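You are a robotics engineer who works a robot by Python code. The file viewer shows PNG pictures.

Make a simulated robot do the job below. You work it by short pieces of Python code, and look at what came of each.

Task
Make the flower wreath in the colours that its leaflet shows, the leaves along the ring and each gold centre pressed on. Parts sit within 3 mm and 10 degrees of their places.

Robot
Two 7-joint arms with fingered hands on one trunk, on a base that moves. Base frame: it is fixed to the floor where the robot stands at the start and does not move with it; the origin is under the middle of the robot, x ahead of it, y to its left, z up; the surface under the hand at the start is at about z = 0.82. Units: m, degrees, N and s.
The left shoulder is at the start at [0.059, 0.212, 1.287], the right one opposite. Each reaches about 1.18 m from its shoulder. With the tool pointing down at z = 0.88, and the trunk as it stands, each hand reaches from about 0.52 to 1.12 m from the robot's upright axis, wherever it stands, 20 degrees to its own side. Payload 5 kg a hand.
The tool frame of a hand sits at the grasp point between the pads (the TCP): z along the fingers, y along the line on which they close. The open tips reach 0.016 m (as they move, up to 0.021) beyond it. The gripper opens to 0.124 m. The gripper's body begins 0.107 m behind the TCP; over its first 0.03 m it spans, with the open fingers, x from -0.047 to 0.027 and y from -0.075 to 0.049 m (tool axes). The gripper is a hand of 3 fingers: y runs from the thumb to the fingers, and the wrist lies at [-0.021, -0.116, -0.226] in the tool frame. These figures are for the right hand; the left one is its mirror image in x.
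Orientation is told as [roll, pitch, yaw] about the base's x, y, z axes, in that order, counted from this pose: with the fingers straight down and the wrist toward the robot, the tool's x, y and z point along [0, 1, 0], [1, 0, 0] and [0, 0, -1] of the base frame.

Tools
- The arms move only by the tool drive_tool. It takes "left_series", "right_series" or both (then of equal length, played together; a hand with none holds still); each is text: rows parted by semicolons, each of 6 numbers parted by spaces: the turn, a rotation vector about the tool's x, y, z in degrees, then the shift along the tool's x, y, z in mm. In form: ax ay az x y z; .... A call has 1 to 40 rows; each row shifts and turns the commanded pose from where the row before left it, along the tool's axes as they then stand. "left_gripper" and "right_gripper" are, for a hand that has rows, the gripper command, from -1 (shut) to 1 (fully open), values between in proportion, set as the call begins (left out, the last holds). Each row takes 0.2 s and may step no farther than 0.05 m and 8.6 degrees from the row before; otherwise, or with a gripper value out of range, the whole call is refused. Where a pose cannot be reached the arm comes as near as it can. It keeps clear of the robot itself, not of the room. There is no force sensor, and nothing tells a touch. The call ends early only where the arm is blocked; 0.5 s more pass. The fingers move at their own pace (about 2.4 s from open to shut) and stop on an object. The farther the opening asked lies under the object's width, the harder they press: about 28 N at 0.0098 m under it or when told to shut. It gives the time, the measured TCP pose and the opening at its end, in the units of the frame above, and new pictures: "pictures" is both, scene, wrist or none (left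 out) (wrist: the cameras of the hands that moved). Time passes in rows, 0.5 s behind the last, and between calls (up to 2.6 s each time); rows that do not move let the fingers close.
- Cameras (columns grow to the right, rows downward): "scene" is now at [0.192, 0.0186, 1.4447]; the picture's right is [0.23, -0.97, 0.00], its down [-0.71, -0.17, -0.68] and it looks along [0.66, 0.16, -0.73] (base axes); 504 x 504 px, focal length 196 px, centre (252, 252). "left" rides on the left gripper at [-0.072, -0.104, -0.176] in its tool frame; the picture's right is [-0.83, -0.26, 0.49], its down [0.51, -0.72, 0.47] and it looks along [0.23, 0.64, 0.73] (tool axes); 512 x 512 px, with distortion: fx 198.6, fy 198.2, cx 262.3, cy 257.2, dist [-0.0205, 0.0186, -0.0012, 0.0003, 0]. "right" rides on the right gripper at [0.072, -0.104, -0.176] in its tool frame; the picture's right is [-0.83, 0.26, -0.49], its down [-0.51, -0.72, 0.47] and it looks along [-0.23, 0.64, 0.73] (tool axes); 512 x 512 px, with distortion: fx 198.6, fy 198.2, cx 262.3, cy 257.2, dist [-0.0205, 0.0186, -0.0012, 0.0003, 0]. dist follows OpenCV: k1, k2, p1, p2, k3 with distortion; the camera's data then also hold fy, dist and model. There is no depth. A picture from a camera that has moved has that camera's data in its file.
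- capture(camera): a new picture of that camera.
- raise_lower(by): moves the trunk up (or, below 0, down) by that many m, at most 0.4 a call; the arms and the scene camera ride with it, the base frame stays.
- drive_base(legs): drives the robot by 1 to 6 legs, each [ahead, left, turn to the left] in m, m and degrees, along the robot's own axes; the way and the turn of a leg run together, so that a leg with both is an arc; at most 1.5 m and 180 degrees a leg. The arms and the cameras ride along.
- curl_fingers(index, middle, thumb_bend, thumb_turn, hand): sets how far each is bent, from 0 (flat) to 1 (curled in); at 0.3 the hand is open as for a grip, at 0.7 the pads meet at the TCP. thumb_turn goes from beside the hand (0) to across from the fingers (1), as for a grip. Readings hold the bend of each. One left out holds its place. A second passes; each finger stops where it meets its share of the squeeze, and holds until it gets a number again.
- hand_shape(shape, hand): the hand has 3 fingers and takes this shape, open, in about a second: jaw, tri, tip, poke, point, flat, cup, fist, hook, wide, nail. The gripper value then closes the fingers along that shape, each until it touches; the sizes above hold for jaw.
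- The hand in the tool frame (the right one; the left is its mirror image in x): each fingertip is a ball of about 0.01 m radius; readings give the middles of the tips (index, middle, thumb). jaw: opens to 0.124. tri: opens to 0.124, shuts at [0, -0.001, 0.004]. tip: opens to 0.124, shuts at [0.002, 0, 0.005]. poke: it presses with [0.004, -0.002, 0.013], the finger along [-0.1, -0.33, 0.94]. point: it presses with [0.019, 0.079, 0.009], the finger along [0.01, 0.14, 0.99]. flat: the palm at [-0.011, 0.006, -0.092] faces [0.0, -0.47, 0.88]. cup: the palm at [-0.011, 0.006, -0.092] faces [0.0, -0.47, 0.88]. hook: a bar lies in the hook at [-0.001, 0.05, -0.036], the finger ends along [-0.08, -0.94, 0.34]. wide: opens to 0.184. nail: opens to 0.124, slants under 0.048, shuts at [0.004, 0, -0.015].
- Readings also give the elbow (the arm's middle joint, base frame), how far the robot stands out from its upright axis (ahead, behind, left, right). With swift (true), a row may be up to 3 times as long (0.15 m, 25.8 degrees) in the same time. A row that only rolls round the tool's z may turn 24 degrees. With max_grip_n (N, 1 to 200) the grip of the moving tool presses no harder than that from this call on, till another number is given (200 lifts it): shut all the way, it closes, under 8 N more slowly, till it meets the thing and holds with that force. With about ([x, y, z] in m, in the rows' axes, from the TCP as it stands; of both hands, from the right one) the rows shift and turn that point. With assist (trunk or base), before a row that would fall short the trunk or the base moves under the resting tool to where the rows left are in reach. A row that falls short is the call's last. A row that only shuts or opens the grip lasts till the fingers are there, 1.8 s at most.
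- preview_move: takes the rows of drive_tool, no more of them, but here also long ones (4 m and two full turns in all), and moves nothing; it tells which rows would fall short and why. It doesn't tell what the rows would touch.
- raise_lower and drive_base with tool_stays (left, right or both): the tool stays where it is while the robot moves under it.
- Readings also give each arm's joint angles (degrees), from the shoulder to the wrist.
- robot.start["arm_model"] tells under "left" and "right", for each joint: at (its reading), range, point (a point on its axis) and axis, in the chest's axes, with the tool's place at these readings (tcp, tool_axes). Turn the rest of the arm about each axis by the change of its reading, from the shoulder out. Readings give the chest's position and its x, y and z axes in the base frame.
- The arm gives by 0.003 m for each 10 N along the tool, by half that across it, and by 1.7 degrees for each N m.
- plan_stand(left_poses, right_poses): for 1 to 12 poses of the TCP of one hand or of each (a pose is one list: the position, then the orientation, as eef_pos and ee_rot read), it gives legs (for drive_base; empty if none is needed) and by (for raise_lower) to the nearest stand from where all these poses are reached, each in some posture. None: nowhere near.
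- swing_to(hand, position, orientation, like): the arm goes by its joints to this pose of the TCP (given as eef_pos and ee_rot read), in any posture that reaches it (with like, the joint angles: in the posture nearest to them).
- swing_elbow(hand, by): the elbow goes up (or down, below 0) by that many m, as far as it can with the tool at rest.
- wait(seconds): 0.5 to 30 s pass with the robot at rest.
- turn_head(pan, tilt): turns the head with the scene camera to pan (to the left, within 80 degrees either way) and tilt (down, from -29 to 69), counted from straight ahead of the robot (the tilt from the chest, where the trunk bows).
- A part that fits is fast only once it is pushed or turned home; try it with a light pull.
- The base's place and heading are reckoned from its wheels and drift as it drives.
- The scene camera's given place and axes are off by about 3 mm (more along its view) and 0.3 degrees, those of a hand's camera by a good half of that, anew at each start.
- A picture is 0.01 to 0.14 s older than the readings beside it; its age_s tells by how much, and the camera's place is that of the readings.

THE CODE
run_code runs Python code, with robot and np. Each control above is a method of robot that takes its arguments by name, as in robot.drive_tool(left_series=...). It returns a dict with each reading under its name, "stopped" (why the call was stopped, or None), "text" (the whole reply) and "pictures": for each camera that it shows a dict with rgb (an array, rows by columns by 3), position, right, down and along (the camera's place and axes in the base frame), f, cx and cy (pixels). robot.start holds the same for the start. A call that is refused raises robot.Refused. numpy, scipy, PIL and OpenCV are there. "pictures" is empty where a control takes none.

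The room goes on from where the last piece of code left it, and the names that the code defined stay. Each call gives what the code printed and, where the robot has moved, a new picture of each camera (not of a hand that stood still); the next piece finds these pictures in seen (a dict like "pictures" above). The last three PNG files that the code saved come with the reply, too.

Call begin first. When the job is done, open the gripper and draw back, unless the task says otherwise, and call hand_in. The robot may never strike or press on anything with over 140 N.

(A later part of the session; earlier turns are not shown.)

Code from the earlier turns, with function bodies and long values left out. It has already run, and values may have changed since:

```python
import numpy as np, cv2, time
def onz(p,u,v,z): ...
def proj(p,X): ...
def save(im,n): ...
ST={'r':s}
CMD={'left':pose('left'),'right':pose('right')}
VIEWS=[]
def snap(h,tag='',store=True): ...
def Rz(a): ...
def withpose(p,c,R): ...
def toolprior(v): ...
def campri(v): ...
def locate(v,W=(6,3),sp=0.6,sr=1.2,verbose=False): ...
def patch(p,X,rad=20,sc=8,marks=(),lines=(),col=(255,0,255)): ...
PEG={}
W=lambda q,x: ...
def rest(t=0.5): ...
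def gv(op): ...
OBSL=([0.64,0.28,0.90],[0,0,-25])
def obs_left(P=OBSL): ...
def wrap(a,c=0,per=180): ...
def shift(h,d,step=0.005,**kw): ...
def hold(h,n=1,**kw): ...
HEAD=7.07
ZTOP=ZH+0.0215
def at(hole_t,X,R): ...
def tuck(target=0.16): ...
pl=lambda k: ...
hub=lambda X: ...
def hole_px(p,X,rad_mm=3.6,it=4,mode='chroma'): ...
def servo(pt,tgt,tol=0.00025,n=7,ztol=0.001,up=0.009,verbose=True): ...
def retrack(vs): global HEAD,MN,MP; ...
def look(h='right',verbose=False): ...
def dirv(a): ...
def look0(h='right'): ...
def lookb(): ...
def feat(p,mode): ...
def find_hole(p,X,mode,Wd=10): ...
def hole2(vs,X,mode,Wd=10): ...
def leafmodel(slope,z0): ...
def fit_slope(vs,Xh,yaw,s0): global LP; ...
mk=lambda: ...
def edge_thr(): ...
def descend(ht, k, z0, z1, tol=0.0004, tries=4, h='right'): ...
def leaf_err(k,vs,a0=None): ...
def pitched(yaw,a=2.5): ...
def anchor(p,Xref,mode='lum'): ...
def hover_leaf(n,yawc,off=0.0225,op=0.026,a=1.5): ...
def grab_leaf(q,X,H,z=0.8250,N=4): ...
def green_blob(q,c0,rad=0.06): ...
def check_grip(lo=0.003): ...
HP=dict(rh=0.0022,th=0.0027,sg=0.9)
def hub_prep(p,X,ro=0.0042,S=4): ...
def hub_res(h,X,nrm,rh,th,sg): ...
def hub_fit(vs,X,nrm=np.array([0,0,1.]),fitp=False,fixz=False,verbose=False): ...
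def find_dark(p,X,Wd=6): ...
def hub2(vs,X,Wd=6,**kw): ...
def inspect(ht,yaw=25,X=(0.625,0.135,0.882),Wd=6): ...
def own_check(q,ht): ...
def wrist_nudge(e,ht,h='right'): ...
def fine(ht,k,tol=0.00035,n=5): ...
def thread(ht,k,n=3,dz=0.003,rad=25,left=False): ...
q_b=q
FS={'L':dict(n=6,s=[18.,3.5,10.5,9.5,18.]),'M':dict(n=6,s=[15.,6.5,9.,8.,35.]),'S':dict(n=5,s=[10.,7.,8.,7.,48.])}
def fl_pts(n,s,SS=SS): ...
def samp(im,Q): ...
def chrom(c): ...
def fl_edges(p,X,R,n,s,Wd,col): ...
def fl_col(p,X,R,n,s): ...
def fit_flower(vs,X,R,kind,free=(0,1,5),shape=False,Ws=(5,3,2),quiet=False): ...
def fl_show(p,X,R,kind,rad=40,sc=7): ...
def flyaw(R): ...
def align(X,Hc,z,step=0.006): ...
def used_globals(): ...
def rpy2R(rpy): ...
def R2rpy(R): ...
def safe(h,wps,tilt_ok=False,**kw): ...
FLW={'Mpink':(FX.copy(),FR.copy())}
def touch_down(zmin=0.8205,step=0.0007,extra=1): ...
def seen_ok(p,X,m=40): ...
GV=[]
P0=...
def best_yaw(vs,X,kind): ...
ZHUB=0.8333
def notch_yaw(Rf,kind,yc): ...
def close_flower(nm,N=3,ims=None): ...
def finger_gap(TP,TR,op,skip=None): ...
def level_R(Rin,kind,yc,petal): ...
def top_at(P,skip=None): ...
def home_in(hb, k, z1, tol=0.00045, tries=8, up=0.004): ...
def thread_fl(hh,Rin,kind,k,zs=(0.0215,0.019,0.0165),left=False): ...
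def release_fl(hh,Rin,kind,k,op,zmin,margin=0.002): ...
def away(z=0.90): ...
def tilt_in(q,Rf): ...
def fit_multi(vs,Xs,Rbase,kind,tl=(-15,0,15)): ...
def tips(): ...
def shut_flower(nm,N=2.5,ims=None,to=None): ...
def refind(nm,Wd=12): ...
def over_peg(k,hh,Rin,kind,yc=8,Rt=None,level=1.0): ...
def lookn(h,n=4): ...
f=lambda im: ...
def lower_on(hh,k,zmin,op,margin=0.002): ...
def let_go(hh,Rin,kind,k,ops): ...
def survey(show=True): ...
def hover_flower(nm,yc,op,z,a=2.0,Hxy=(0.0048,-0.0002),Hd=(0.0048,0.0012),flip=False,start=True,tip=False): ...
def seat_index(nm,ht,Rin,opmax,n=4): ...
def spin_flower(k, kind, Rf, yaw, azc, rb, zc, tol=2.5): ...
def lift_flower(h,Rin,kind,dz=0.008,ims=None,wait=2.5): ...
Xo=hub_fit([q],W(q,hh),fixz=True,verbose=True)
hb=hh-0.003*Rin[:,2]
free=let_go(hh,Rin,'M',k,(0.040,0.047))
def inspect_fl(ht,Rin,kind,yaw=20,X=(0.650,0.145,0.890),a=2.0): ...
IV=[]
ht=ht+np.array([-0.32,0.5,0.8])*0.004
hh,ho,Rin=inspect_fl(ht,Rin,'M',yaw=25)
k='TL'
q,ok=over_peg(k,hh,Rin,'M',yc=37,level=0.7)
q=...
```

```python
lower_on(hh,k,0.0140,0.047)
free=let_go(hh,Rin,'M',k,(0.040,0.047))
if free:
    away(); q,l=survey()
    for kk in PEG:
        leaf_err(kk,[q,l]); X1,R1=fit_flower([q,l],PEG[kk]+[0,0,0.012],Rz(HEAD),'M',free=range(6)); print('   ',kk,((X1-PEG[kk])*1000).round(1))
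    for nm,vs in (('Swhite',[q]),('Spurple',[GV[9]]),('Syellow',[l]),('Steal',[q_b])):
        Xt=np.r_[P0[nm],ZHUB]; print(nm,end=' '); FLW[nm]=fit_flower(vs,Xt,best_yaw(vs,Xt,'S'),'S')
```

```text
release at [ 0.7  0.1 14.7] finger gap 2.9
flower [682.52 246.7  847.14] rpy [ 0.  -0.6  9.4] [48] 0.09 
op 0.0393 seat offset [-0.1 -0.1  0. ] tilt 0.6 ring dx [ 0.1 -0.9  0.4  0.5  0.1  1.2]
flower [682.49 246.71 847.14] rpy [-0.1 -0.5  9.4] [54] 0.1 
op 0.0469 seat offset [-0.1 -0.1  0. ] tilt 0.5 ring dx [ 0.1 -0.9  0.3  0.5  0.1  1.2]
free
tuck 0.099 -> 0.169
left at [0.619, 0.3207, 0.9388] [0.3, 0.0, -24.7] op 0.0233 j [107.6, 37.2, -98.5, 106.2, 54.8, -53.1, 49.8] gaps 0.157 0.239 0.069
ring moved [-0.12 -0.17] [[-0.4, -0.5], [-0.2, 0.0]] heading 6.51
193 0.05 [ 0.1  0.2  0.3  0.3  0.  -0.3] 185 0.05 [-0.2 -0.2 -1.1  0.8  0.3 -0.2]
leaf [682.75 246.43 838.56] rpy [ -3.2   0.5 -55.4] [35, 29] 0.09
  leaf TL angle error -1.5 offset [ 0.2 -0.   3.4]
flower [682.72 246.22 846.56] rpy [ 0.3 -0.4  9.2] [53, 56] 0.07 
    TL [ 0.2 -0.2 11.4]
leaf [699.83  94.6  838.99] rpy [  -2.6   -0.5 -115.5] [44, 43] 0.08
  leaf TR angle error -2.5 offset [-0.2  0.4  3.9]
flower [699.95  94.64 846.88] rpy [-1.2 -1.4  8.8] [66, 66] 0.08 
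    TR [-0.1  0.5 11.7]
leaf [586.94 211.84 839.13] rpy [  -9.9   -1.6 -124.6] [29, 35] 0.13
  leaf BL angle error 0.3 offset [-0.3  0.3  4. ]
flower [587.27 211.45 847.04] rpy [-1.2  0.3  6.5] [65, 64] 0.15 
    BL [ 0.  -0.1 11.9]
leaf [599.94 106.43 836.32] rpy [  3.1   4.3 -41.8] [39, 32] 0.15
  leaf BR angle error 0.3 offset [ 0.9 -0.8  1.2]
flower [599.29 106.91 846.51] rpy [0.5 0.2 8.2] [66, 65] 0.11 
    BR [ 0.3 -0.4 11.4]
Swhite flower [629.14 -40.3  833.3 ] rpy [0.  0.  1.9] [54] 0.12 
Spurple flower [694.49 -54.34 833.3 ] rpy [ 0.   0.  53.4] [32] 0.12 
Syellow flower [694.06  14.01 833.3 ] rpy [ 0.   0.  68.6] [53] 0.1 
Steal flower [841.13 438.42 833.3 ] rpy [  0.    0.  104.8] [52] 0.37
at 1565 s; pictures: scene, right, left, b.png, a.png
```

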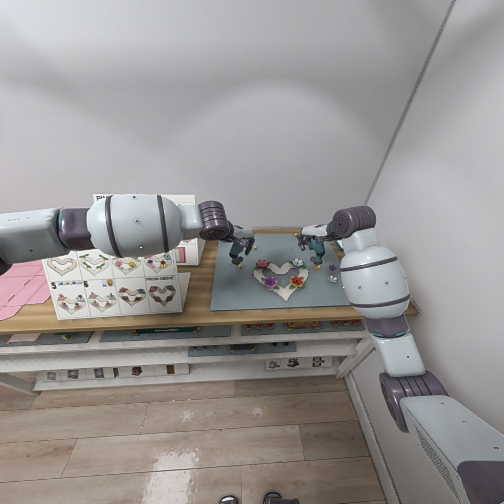

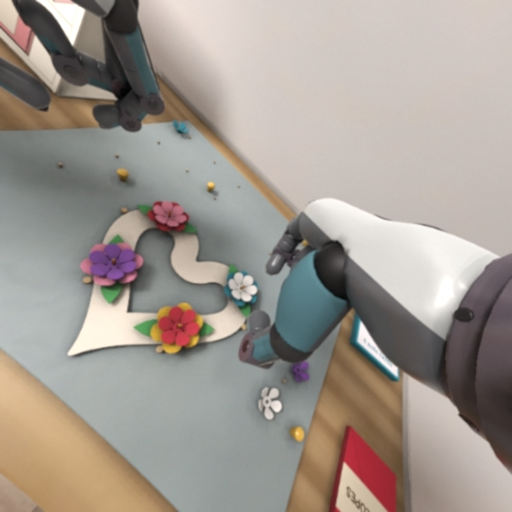

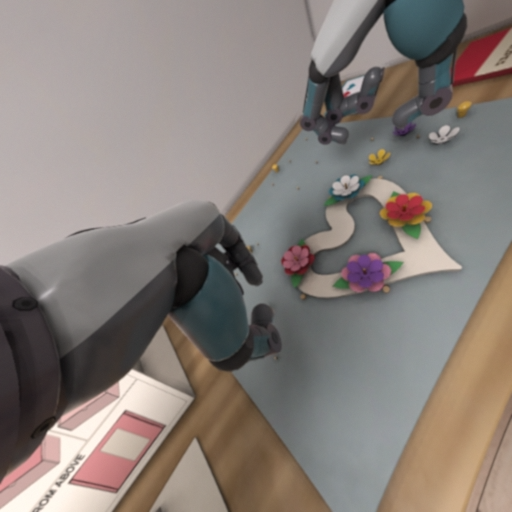

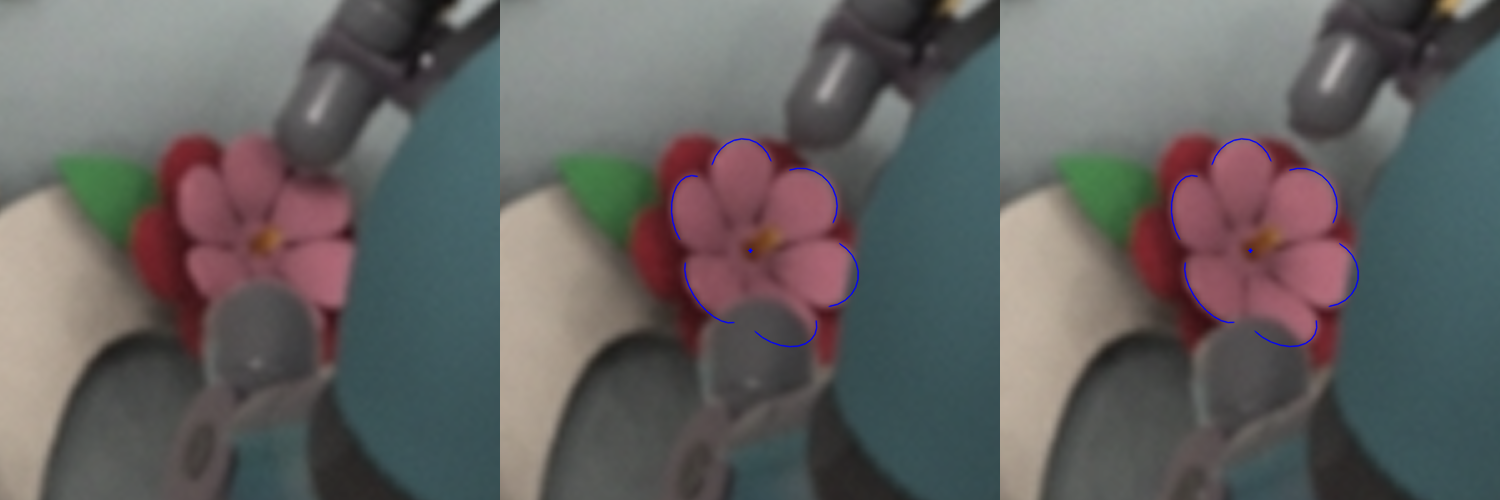

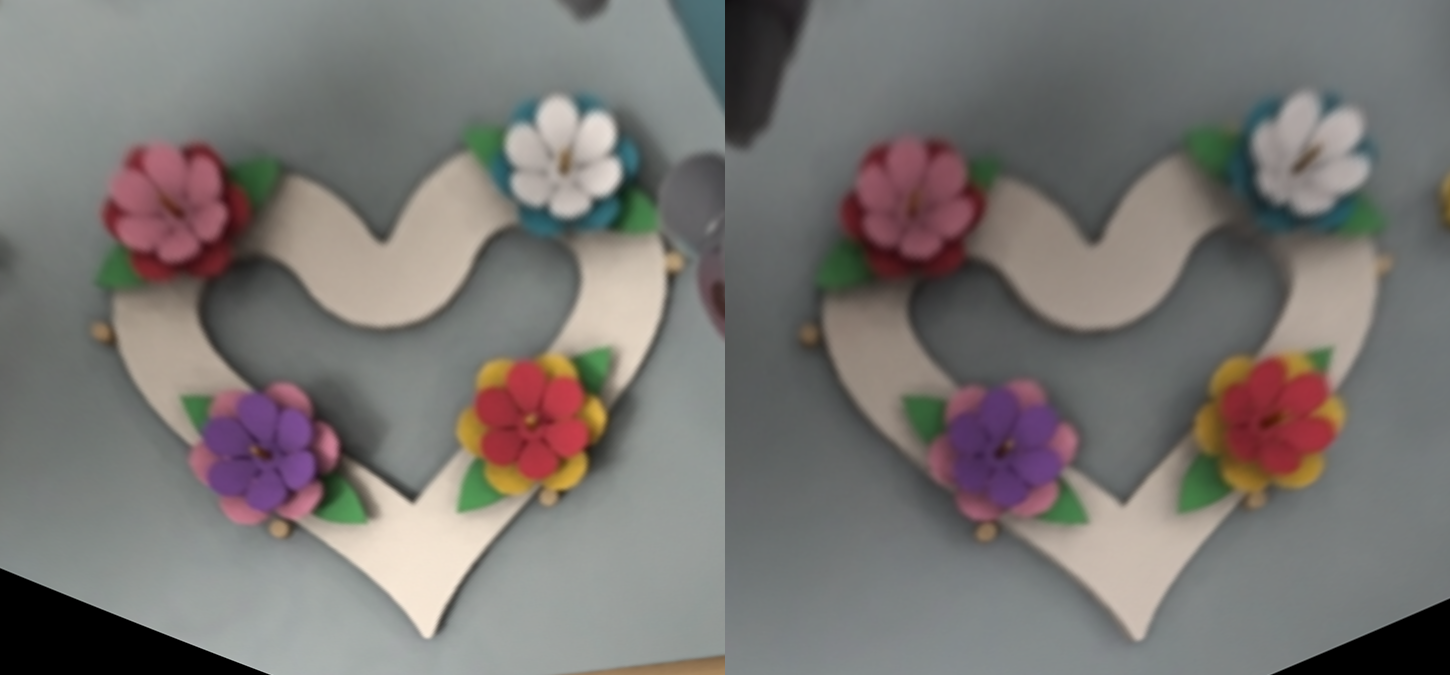

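```python
hold('right',1,right_gripper=gv(0.038))
safe('right',[([0.68,0.0,0.91],[0,0,-15],0.025),([0.694,-0.054,0.895],pitched(-54,2),0.02)]); rest(0.6)
q=refind('Spurple',8); save(fl_show(q,*FLW['Spurple'],'S',40,8),'a.png'); print(notch_yaw(FLW['Spurple'][1],'S',-54))
```

```text
right at [0.6943, -0.0553, 0.8964] [0.0, -2.1, -54.4] op 0.0383 j [49.7, 12.5, -2.9, 100.1, -21.8, -105.2, 50.8] gaps 0.228 0.08 0.398
flower [689.85 -59.04 833.3 ] rpy [ 0.   0.  14.5] [12] 0.12 
-21.49263283531417
at 1572 s; pictures: scene, right, a.png
```

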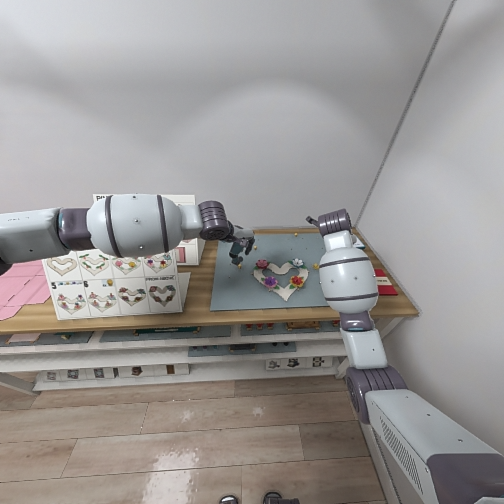

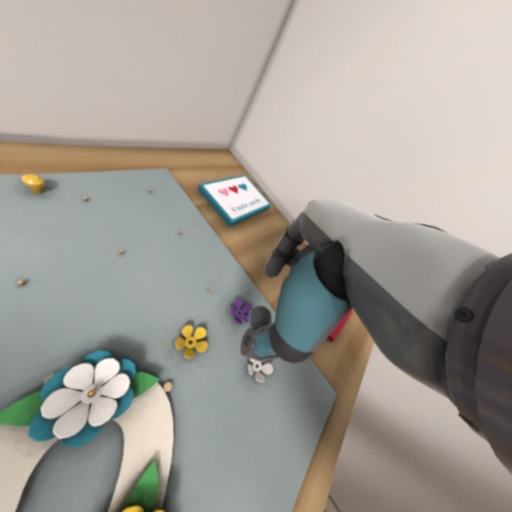

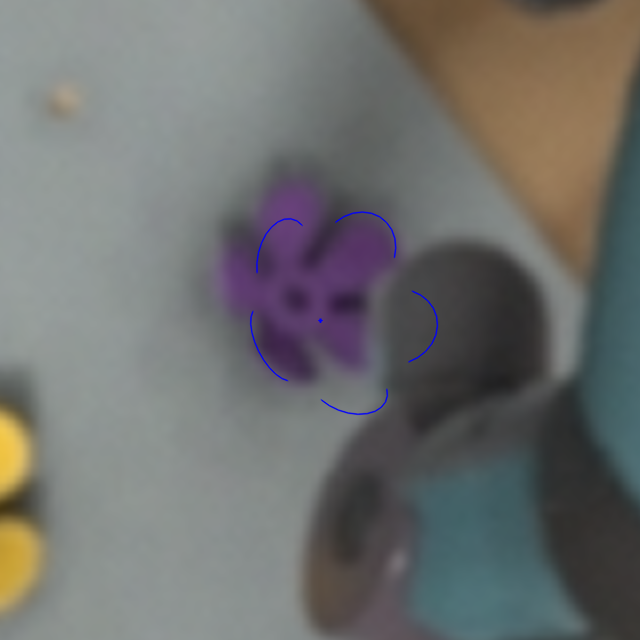

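```python
q=lookn('right') if lookb()['n'] else lookb()
X0=np.array([0.6945,-0.0543,ZHUB]); FLW['Spurple']=fit_flower([q],X0,best_yaw([q],X0,'S'),'S',Ws=(3,2,2))
save(fl_show(q,*FLW['Spurple'],'S',30,10),'a.png'); print(notch_yaw(FLW['Spurple'][1],'S',-54))
```

```text
flower [693.99 -57.36 833.3 ] rpy [ 0.   0.  57.9] [40] 0.33 
-50.10848005990729
at 1572 s; pictures: a.png
```

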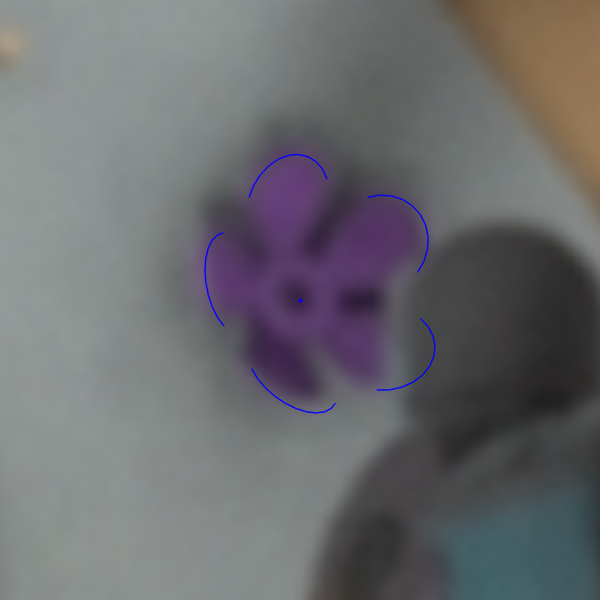

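```python
Xy=np.array([0.6945,0.0140,ZHUB]); SV=[]
for v in VIEWS[-420:]:
    if v.get('h')!='right' or not seen_ok(v,Xy,45): continue
    if np.linalg.norm(np.array(v['position'])-Xy)>0.30: continue
    if SV and min(np.linalg.norm(np.array(v['position'])-g['position']) for g in SV)<0.04: continue
    u,w=proj(v,Xy)[0].astype(int); P=v['rgb'][w-22:w+22,u-22:u+22].astype(float); yel=((P[...,0]>1.6*P[...,2])&(P[...,1]>1.3*P[...,2])&(P[...,0]>90)).sum()
    if yel<330 or (abs(u-300)<70 and w<370 and u>225): continue
    c,R_=campri(v); g=withpose(v,c,R_); g['TP'],g['TR']=toolprior(v); SV.append(g)
print(len(SV))
ims=[]; XS=[]
for g in SV:
    X1=onz(g,*find_dark(g,Xy,4),ZHUB); X1=hub_fit([g],X1,fixz=True); g['position']=np.array(g['position'])+(Xy-X1); XS.append(X1)
print(np.round((np.array(XS)-Xy)*1000,1).tolist())
FS['S']['s']=[11.,5.5,6.8,6.0,43.]
X1,R1=fit_flower(SV,Xy,Rz(68.6),'S',free=(2,5),shape=True,Ws=(4,3,2,2))
save(np.hstack([fl_show(g,X1,R1,'S',36,5) for g in SV[:6]]),'a.png')
```

```text
9
[[0.5, -1.9, 0.0], [1.4, -1.6, 0.0], [0.4, -1.0, 0.0], [0.6, -0.5, 0.0], [-0.2, -0.6, 0.0], [0.8, -0.1, 0.0], [0.1, -1.1, 0.0], [0.7, -0.5, 0.0], [1.3, -2.0, 0.0]]
flower [694.5   14.   833.03] rpy [ 0.   0.  68.1] [55, 55, 55, 55, 55, 55, 43, 55, 55] 0.17 [12.3   5.5   5.66  5.97 32.58]
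at 1572 s; pictures: none, as the robot has not moved
```

```python
FLW['Syellow']=(X1,R1)
q=lookb(); X0=hub_fit([q],[0.6942,-0.0565,ZHUB],fixz=True,verbose=True); FLW['Spurple']=fit_flower([q],X0,Rz(54),'S',free=(5,),Ws=(3,2,2))
a=np.hstack([fl_show(g,X1,R1,'S',36,5) for g in SV[:5]]); b=np.hstack([fl_show(g,X1,R1,'S',36,5) for g in SV[5:9]]+[fl_show(q,*FLW['Spurple'],'S',20,9)])
save(np.vstack([a,b]),'c.png')
```

```text
hub [694.59 -56.91 833.3 ] rms 0.7  [[-48.0, -30.0, 92.0]]
flower [694.59 -56.91 833.3 ] rpy [ 0.   0.  55.7] [44] 0.45
at 1572 s; pictures: c.png
```

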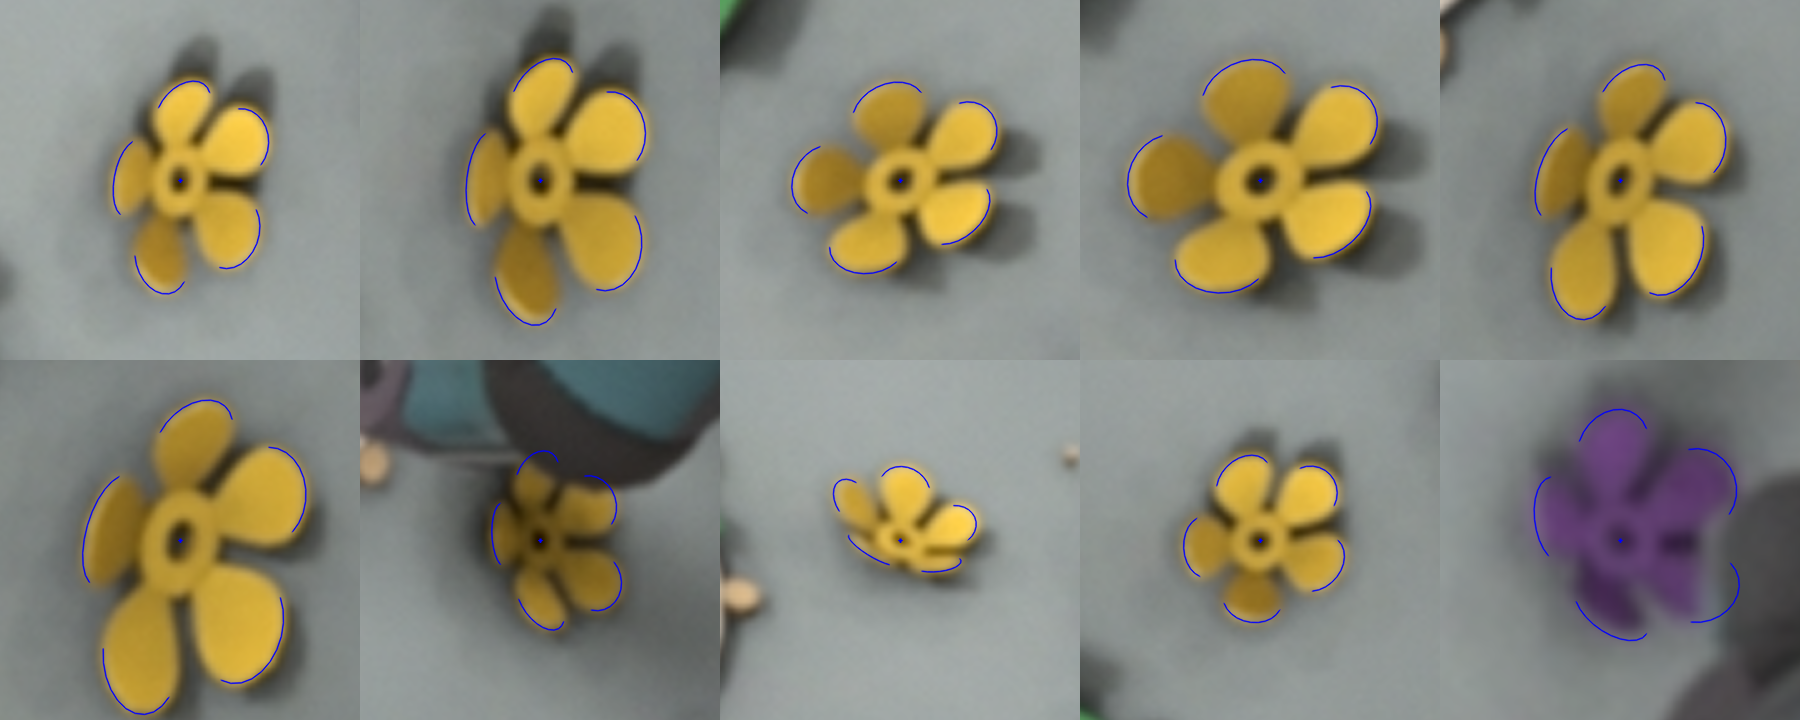

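```python
q,ims=hover_flower('Spurple',-54,0.038,0.8300,Hxy=(0.0046,0.0022),Hd=(0.0046,0.0022),start=False)
ht,Rin,t=shut_flower('Spurple',N=3,ims=ims,to=0.0215)
```

```text
flower [697.72 -57.16 833.3 ] rpy [ 0.   0.  56.7] [11] 0.05 
0 hub [ 1.9 -1.4 13.7] z 0.847 dyaw 0.1 | 0 hub [4.3 0.9 7.4] z 0.8407 dyaw 1.0 | 0 hub [5.4 1.3 3.5] z 0.8368 dyaw -0.7 | 0 hub [4.7 2.8 3.9] z 0.8372 dyaw -1.2 | 0 hub [ 3.8  2.  -0.3] z 0.8329 dyaw -1.2 | 0 hub [ 4.9  2.3 -3.4] z 0.8298 dyaw -0.1 | 
tilt [-1.1 -4. ] [[4.2, 29.2, -14.4], [2.7, -29.4, -17.3]]
shut [[5.1, 20.7, -13.6], [3.8, -25.5, -17.5]] 0.0248
flower [693.08 -54.46 833.3 ] rpy [22.9 -1.5 58.5] [13] 0.08 
hub in tool [ 5.2 -0.3 -2.6] leans to index / to +x [21.8  6.8]
at 1586 s; pictures: scene, right, a.png
```

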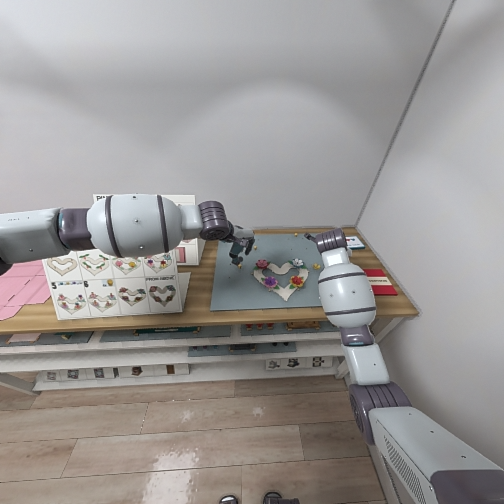

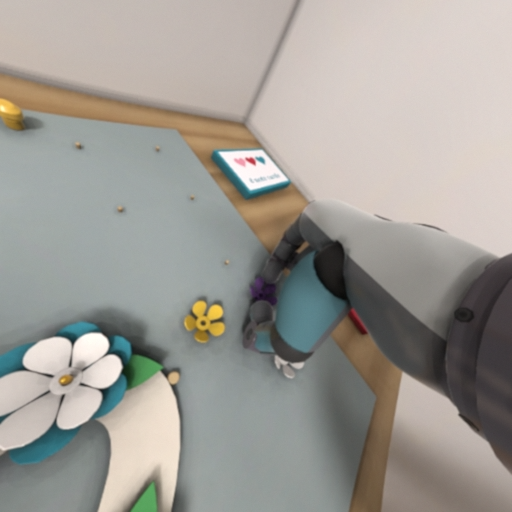

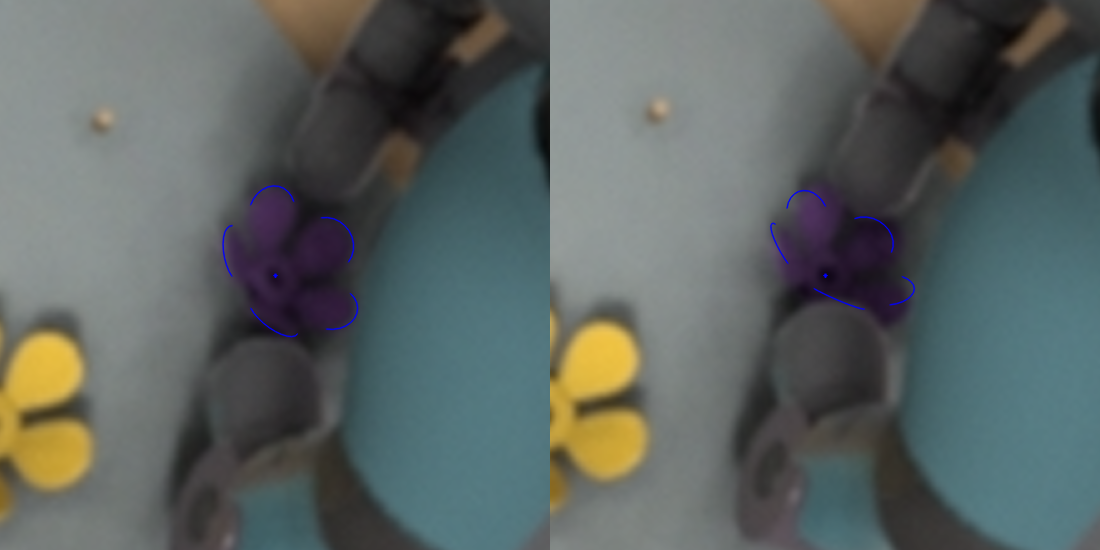

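```python
def avg(h,n=4):
    vs=[snap(h,store=False) for i in range(n)]; v=dict(vs[0]); v['rgb']=np.mean([x['rgb'].astype(np.float32) for x in vs],0); v['rgb8']=np.clip(np.round(v['rgb']),0,255).astype(np.uint8); return v
def lookb(n=1):
    if n==1: v=snap('right')
    else: v=avg('right',n); f=v['rgb']; v['rgb']=v['rgb8']
    q=locate(v)
    if q['n']<100 or q['med']>0.15:
        c,R=campri(v); q=withpose(v,c,R); q['TP'],q['TR']=toolprior(v); q['n']=0
    return q
_fit_flower0=fit_flower
def bright(p,X,R,kind):
    c=fl_col(p,X,R,FS[kind]['n'],FS[kind]['s']); g=float(np.clip(130/max(c.max(),1),1,3)); p=dict(p); p['rgb']=np.clip(p['rgb'].astype(np.float32)*g,0,255).astype(np.uint8); return p
def fit_flower(vs,X,R,kind,**kw): return _fit_flower0([bright(p,np.array(X,float),R,kind) for p in vs],X,R,kind,**kw)
_fl_show0=fl_show
def fl_show(p,X,R,kind,rad=40,sc=7): return _fl_show0(bright(p,X,R,kind),X,R,kind,rad,sc)
qb=lookb(6); X,Rf=FLW['Spurple']; X0=W(qb,[0.0048,0.0,-0.003])
Xb,Rb=fit_flower([qb],X0,Rf,'S',free=(0,1,3,4,5),Ws=(3,2,2)); ht=qb['TR'].T@(Xb-qb['TP']); Rin=qb['TR'].T@Rb; print(ht*1000,tilt_in(qb,Rb))
l=lookn('left')
save(np.hstack([fl_show(qb,Xb,Rb,'S',30,11),fl_show(l,Xb,Rb,'S',22,15)]),'a.png')
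```

```text
flower [692.95 -54.43 833.7 ] rpy [ 4.  -2.2 57. ] [41] 0.21 
[ 5.07896969 -0.36746724 -3.01259533] [ 4.6 -0.7]
at 1586 s; pictures: a.png
```

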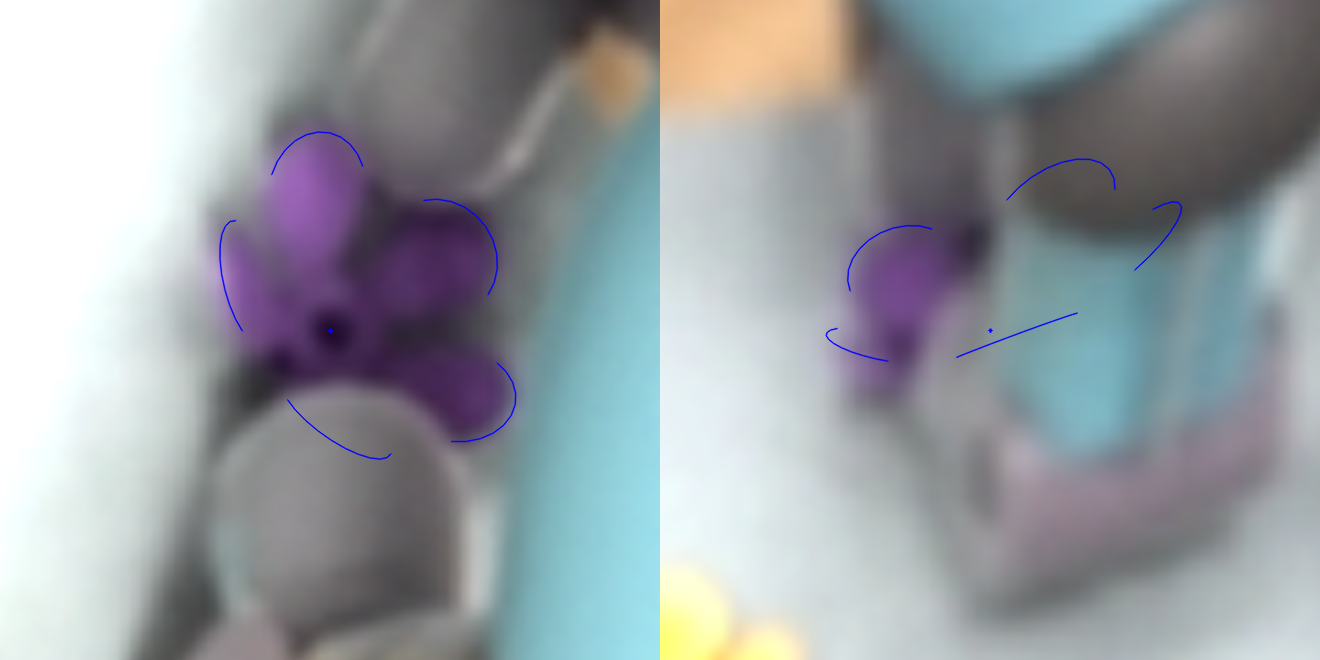

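```python
def lift_flower(h,Rin,kind,dz=0.008,ims=None,wait=2.5):
    shift('right',[0,0,dz],0.003); rest(wait); qc=lookb(4); print('up',tips().round(1).tolist(),ST['r']['right_opening'],ST['r']['right_eef_pos'])
    Xc,Rc=fit_flower([qc],W(qc,h),qc['TR']@Rin,kind,free=(0,1,3,4,5)); h2=qc['TR'].T@(Xc-qc['TP']); print((h2*1000).round(1),tilt_in(qc,Rc))
    if ims is not None: ims.append(fl_show(qc,Xc,Rc,kind,*((55,5) if kind!='S' else (25,11)))); save(np.hstack(ims[-3:]),'a.png')
    if np.linalg.norm(h2-h)>0.0035: raise RuntimeError('flower shifted in hand')
    return h2,qc['TR'].T@Rc
ims=[fl_show(qb,Xb,Rb,'S',25,11)]
ht,Rin=lift_flower(ht,Rin,'S',dz=0.005,ims=ims)
ht,Rin=lift_flower(ht,Rin,'S',dz=0.004,ims=ims,wait=5)
```

```text
up [[5.5, 19.5, -14.4], [2.7, -24.0, -16.7]] 0.0219 [0.6894, -0.0582, 0.8351]
flower [694.2  -52.56 838.5 ] rpy [-12.   -5.4  65.9] [21] 0.07 
[ 6.8 -1.2 -3. ] [ -7.9 -10.4]
up [[5.5, 19.5, -14.4], [2.7, -24.0, -16.7]] 0.0222 [0.6907, -0.0589, 0.8384]
flower [693.64 -53.4  842.  ] rpy [ 7.2 -1.1 52.1] [41] 0.27 
[ 6.1 -2.2 -3.1] [7.3 0.8]
at 1595 s; pictures: scene, right, a.png
```

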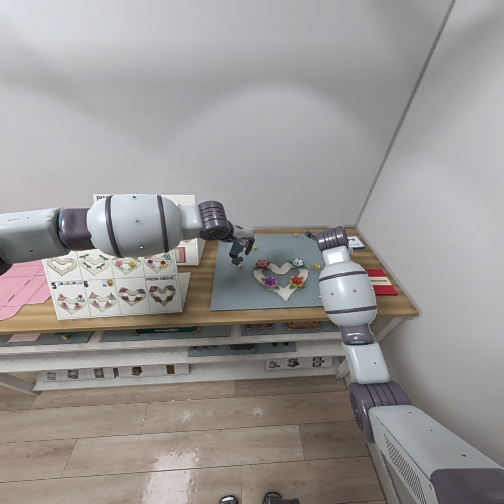

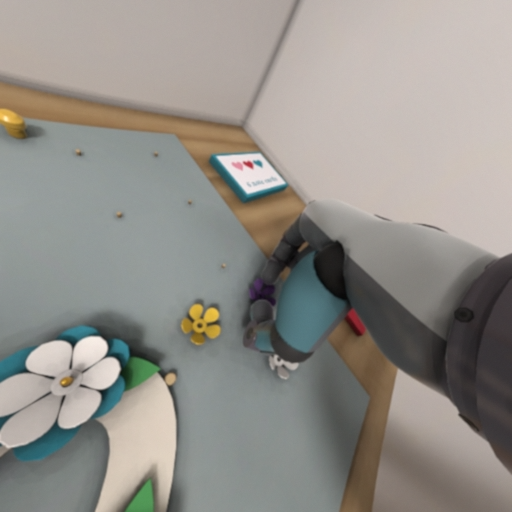

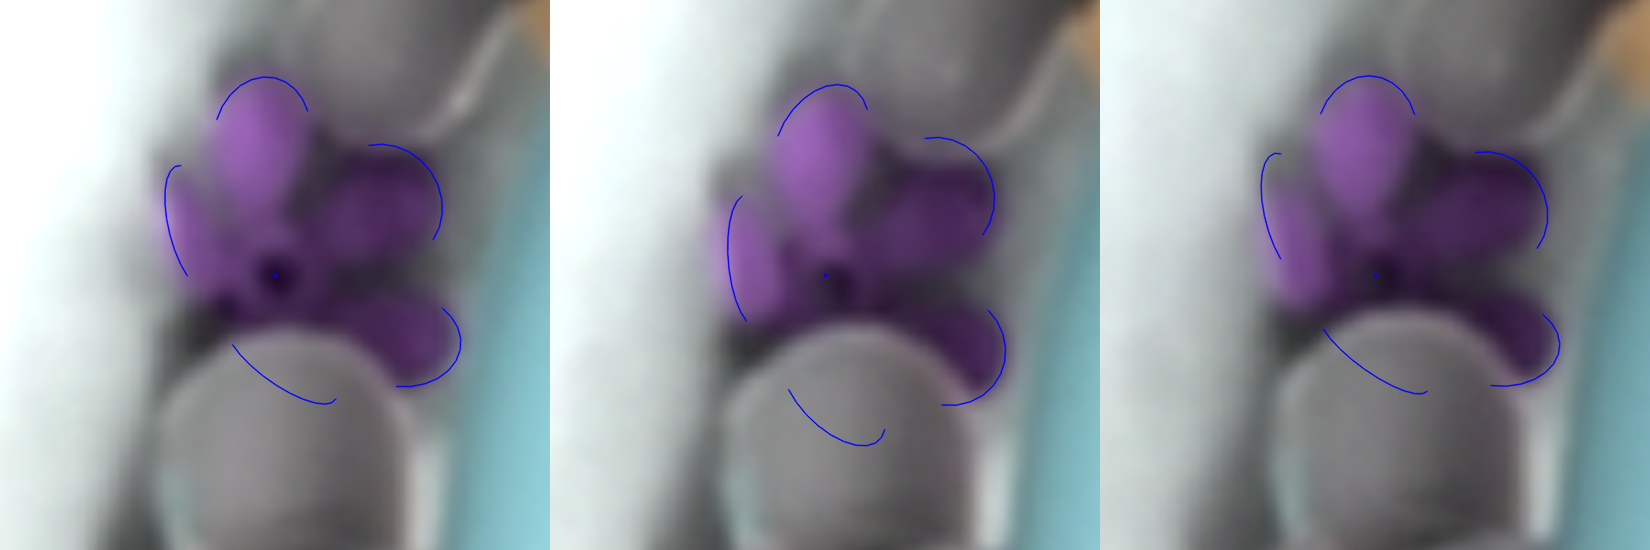

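```python
ht=np.array([0.0050,0.0003,0.0003]); Rin=qb['TR'].T@Rz(56)
hh,ho,Rin2=inspect_fl(ht,Rin,'S',yaw=15)
```

```text
left at [0.6418, 0.2808, 0.8978] [0.2, 0.0, -25.0] op 0.0233 j [105.0, 31.2, -99.8, 100.0, 51.9, -50.8, 51.4] gaps 0.197 0.199 0.056
ring moved [ 0.03 -0.01] [[1.4, 0.2], [1.3, -0.3]] heading 6.52
flower [653.96 141.73 889.44] rpy [ -6.8  -1.7 128.8] [39, 43] 0.15 
hub [653.87 141.81 889.98] rms 1.5  [[-17.0, 126.0, 63.0], [-18.0, 52.0, 48.0]]
158 155 0.06 0.05 hole in tool [3.86 1.1  1.39] outline [3.76 1.14 1.93]
flower [653.78 141.75 889.55] rpy [ -6.2  -1.8 128.9] [39, 43] 0.12 
hub [653.85 141.85 890.03] rms 1.6  [[-16.0, 127.0, 61.0], [-17.0, 58.0, 47.0]]
158 154 0.05 0.06 hole in tool [3.91 1.09 1.31] outline [3.84 0.98 1.79]
opening 0.0222
at 1610 s; pictures: scene, right, left, b.png
```

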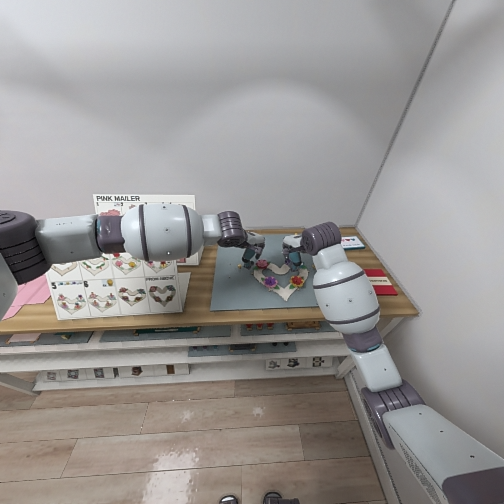

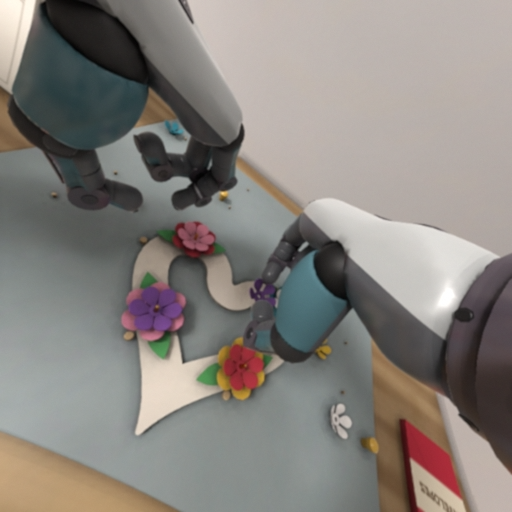

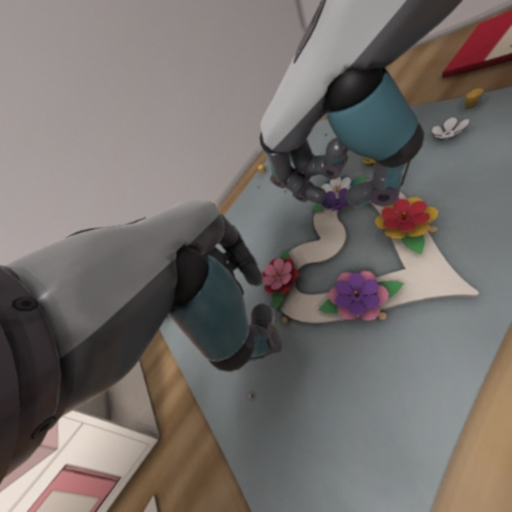

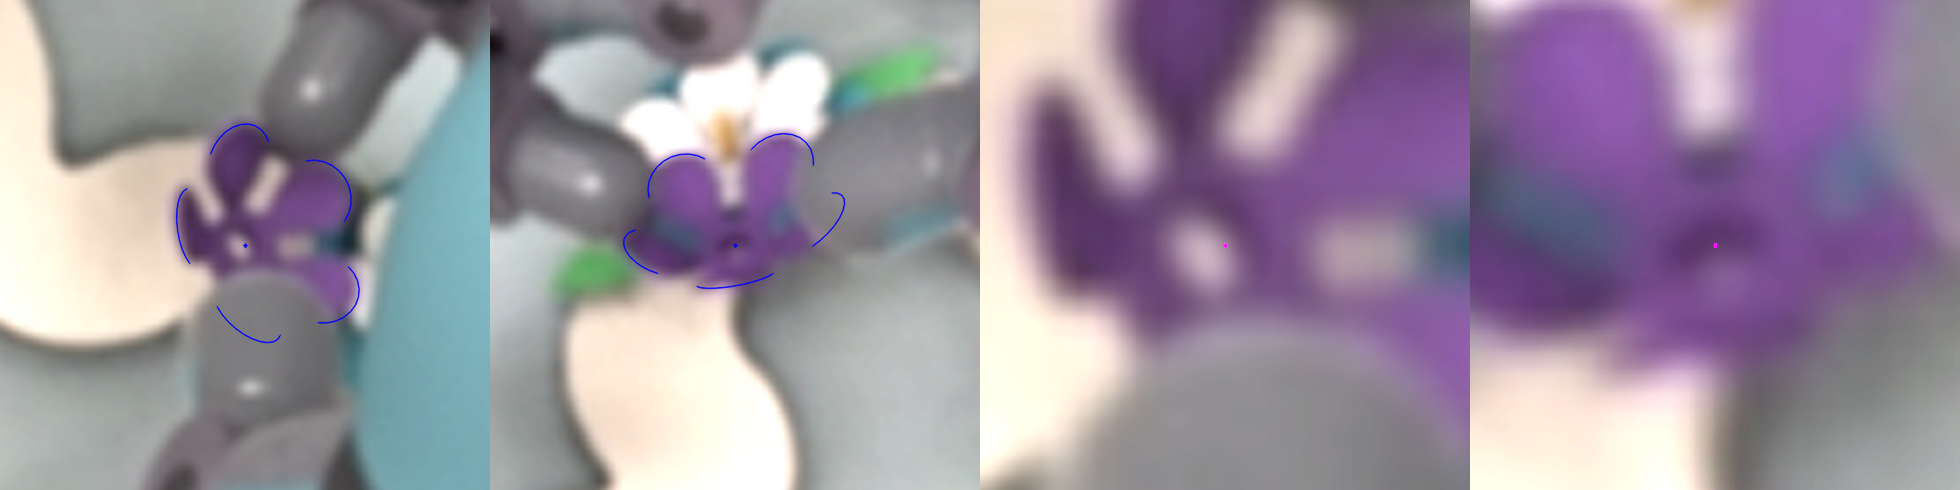

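```python
hh=0.7*hh+0.3*ho; Rin=Rin2; k='TR'
q,ok=over_peg(k,hh,Rin,'S',yc=7,level=0.8)
if ok: q=thread_fl(hh,Rin,'S',k,zs=(0.0238,0.0212,0.019),left=True)
```

```text
hand [-3.4  1.8  0.3] finger gap at hub 20/17/14: [4.5, 1.5, -1.5]
right at [0.7016, 0.0871, 0.8855] [-3.5, 2.0, 0.0] op 0.0222 j [50.5, 16.5, -12.2, 101.4, 8.0, -92.6, 18.2] gaps 0.202 0.085 0.354
  hole seen vs model [-0.24  0.51  0.  ] 0.0222
at 1614 s; pictures: scene, right
```

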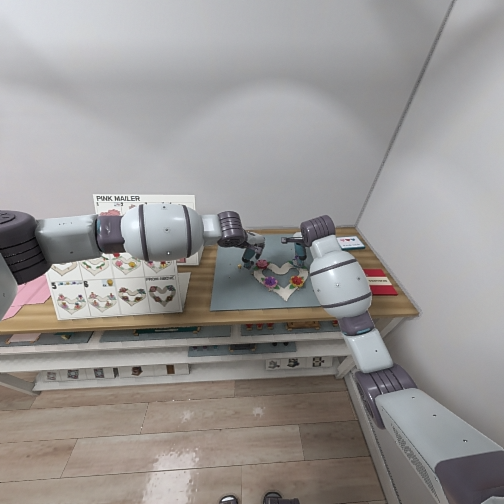

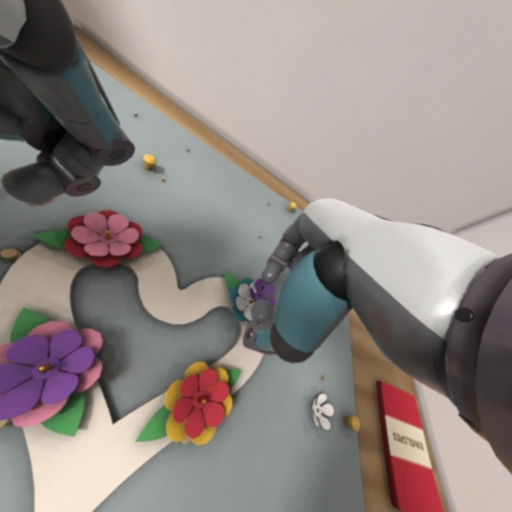

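```python
def remeasure(hh,Rin,kind):
    q=lookn('right',6); l=lookn('left',6)
    Xo,Ro=fit_flower([q,l],W(q,hh),q['TR']@Rin,kind,free=range(6),Ws=(3,2,2)); Xh=hub_fit([q,l],W(q,hh),nrm=Ro[:,2],verbose=True)
    h1=q['TR'].T@(Xh-q['TP']); h2=q['TR'].T@(Xo-q['TP']); print('hole',(h1*1000).round(2),'outline',(h2*1000).round(2),'model',(hh*1000).round(2),q['n'],l['n'])
    br=lambda im:np.clip(im*(140/np.mean(im)),0,255).astype(np.uint8)
    save(np.hstack([fl_show(p,Xo,Ro,kind,25,10) for p in (q,l)]+[br(patch(p,Xh,10,25,marks=[Xh])) for p in (q,l)]),'b.png'); return h1,h2,q['TR'].T@Ro
h1,h2,R_2=remeasure(hh,Rin,'S')
```

```text
flower [698.65 100.04 874.74] rpy [-16.4   2.4 122. ] [27, 12] 0.16 
hub [700.63  97.16 870.23] rms 1.3  [[-24.0, -24.0, 74.0], [-20.0, 2.0, 61.0]]
hole [ 4.86 -0.    0.02] outline [ 7.46 -2.13 -4.59] model [3.86 1.08 1.5 ] 159 183
at 1614 s; pictures: b.png
```

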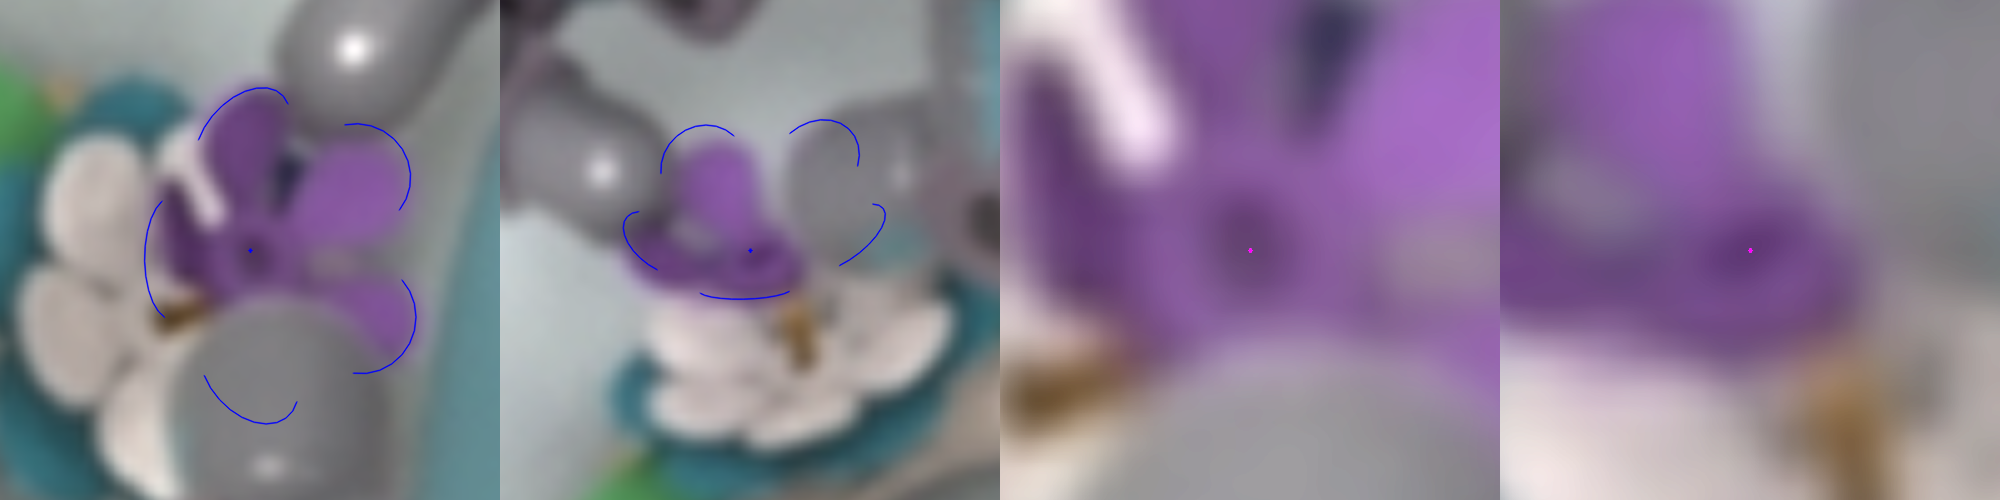

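```python
hh=np.array([0.0042,0.0008,0.0011]); hb=hh-0.003*Rin[:,2]
q,ok=home_in(hb,k,ZTOP+0.0022,tol=0.00035)
if ok: q=thread_fl(hh,Rin,'S',k,zs=(0.0238,0.0212,0.019),left=True)
```

```text
[[-0.1, -2.3, 31.0], [-0.2, -0.2, 29.1], [-0.1, -0.2, 28.0], [-0.2, -0.2, 27.0], [0.8, -0.1, 25.7], [-0.3, -0.2, 24.8], [-0.2, -0.1, 23.6]]
model-peg [ 0.22  0.   24.02] outline-model [-0.23 -0.05  0.  ] 0.0222
model-peg [-0.28  0.08 21.9 ] outline-model [0.28 0.03 0.  ] 0.0222
model-peg [-0.19  0.09 18.74] outline-model [-0.34  0.    0.  ] 0.0222
at 1625 s; pictures: scene, right, a.png
```

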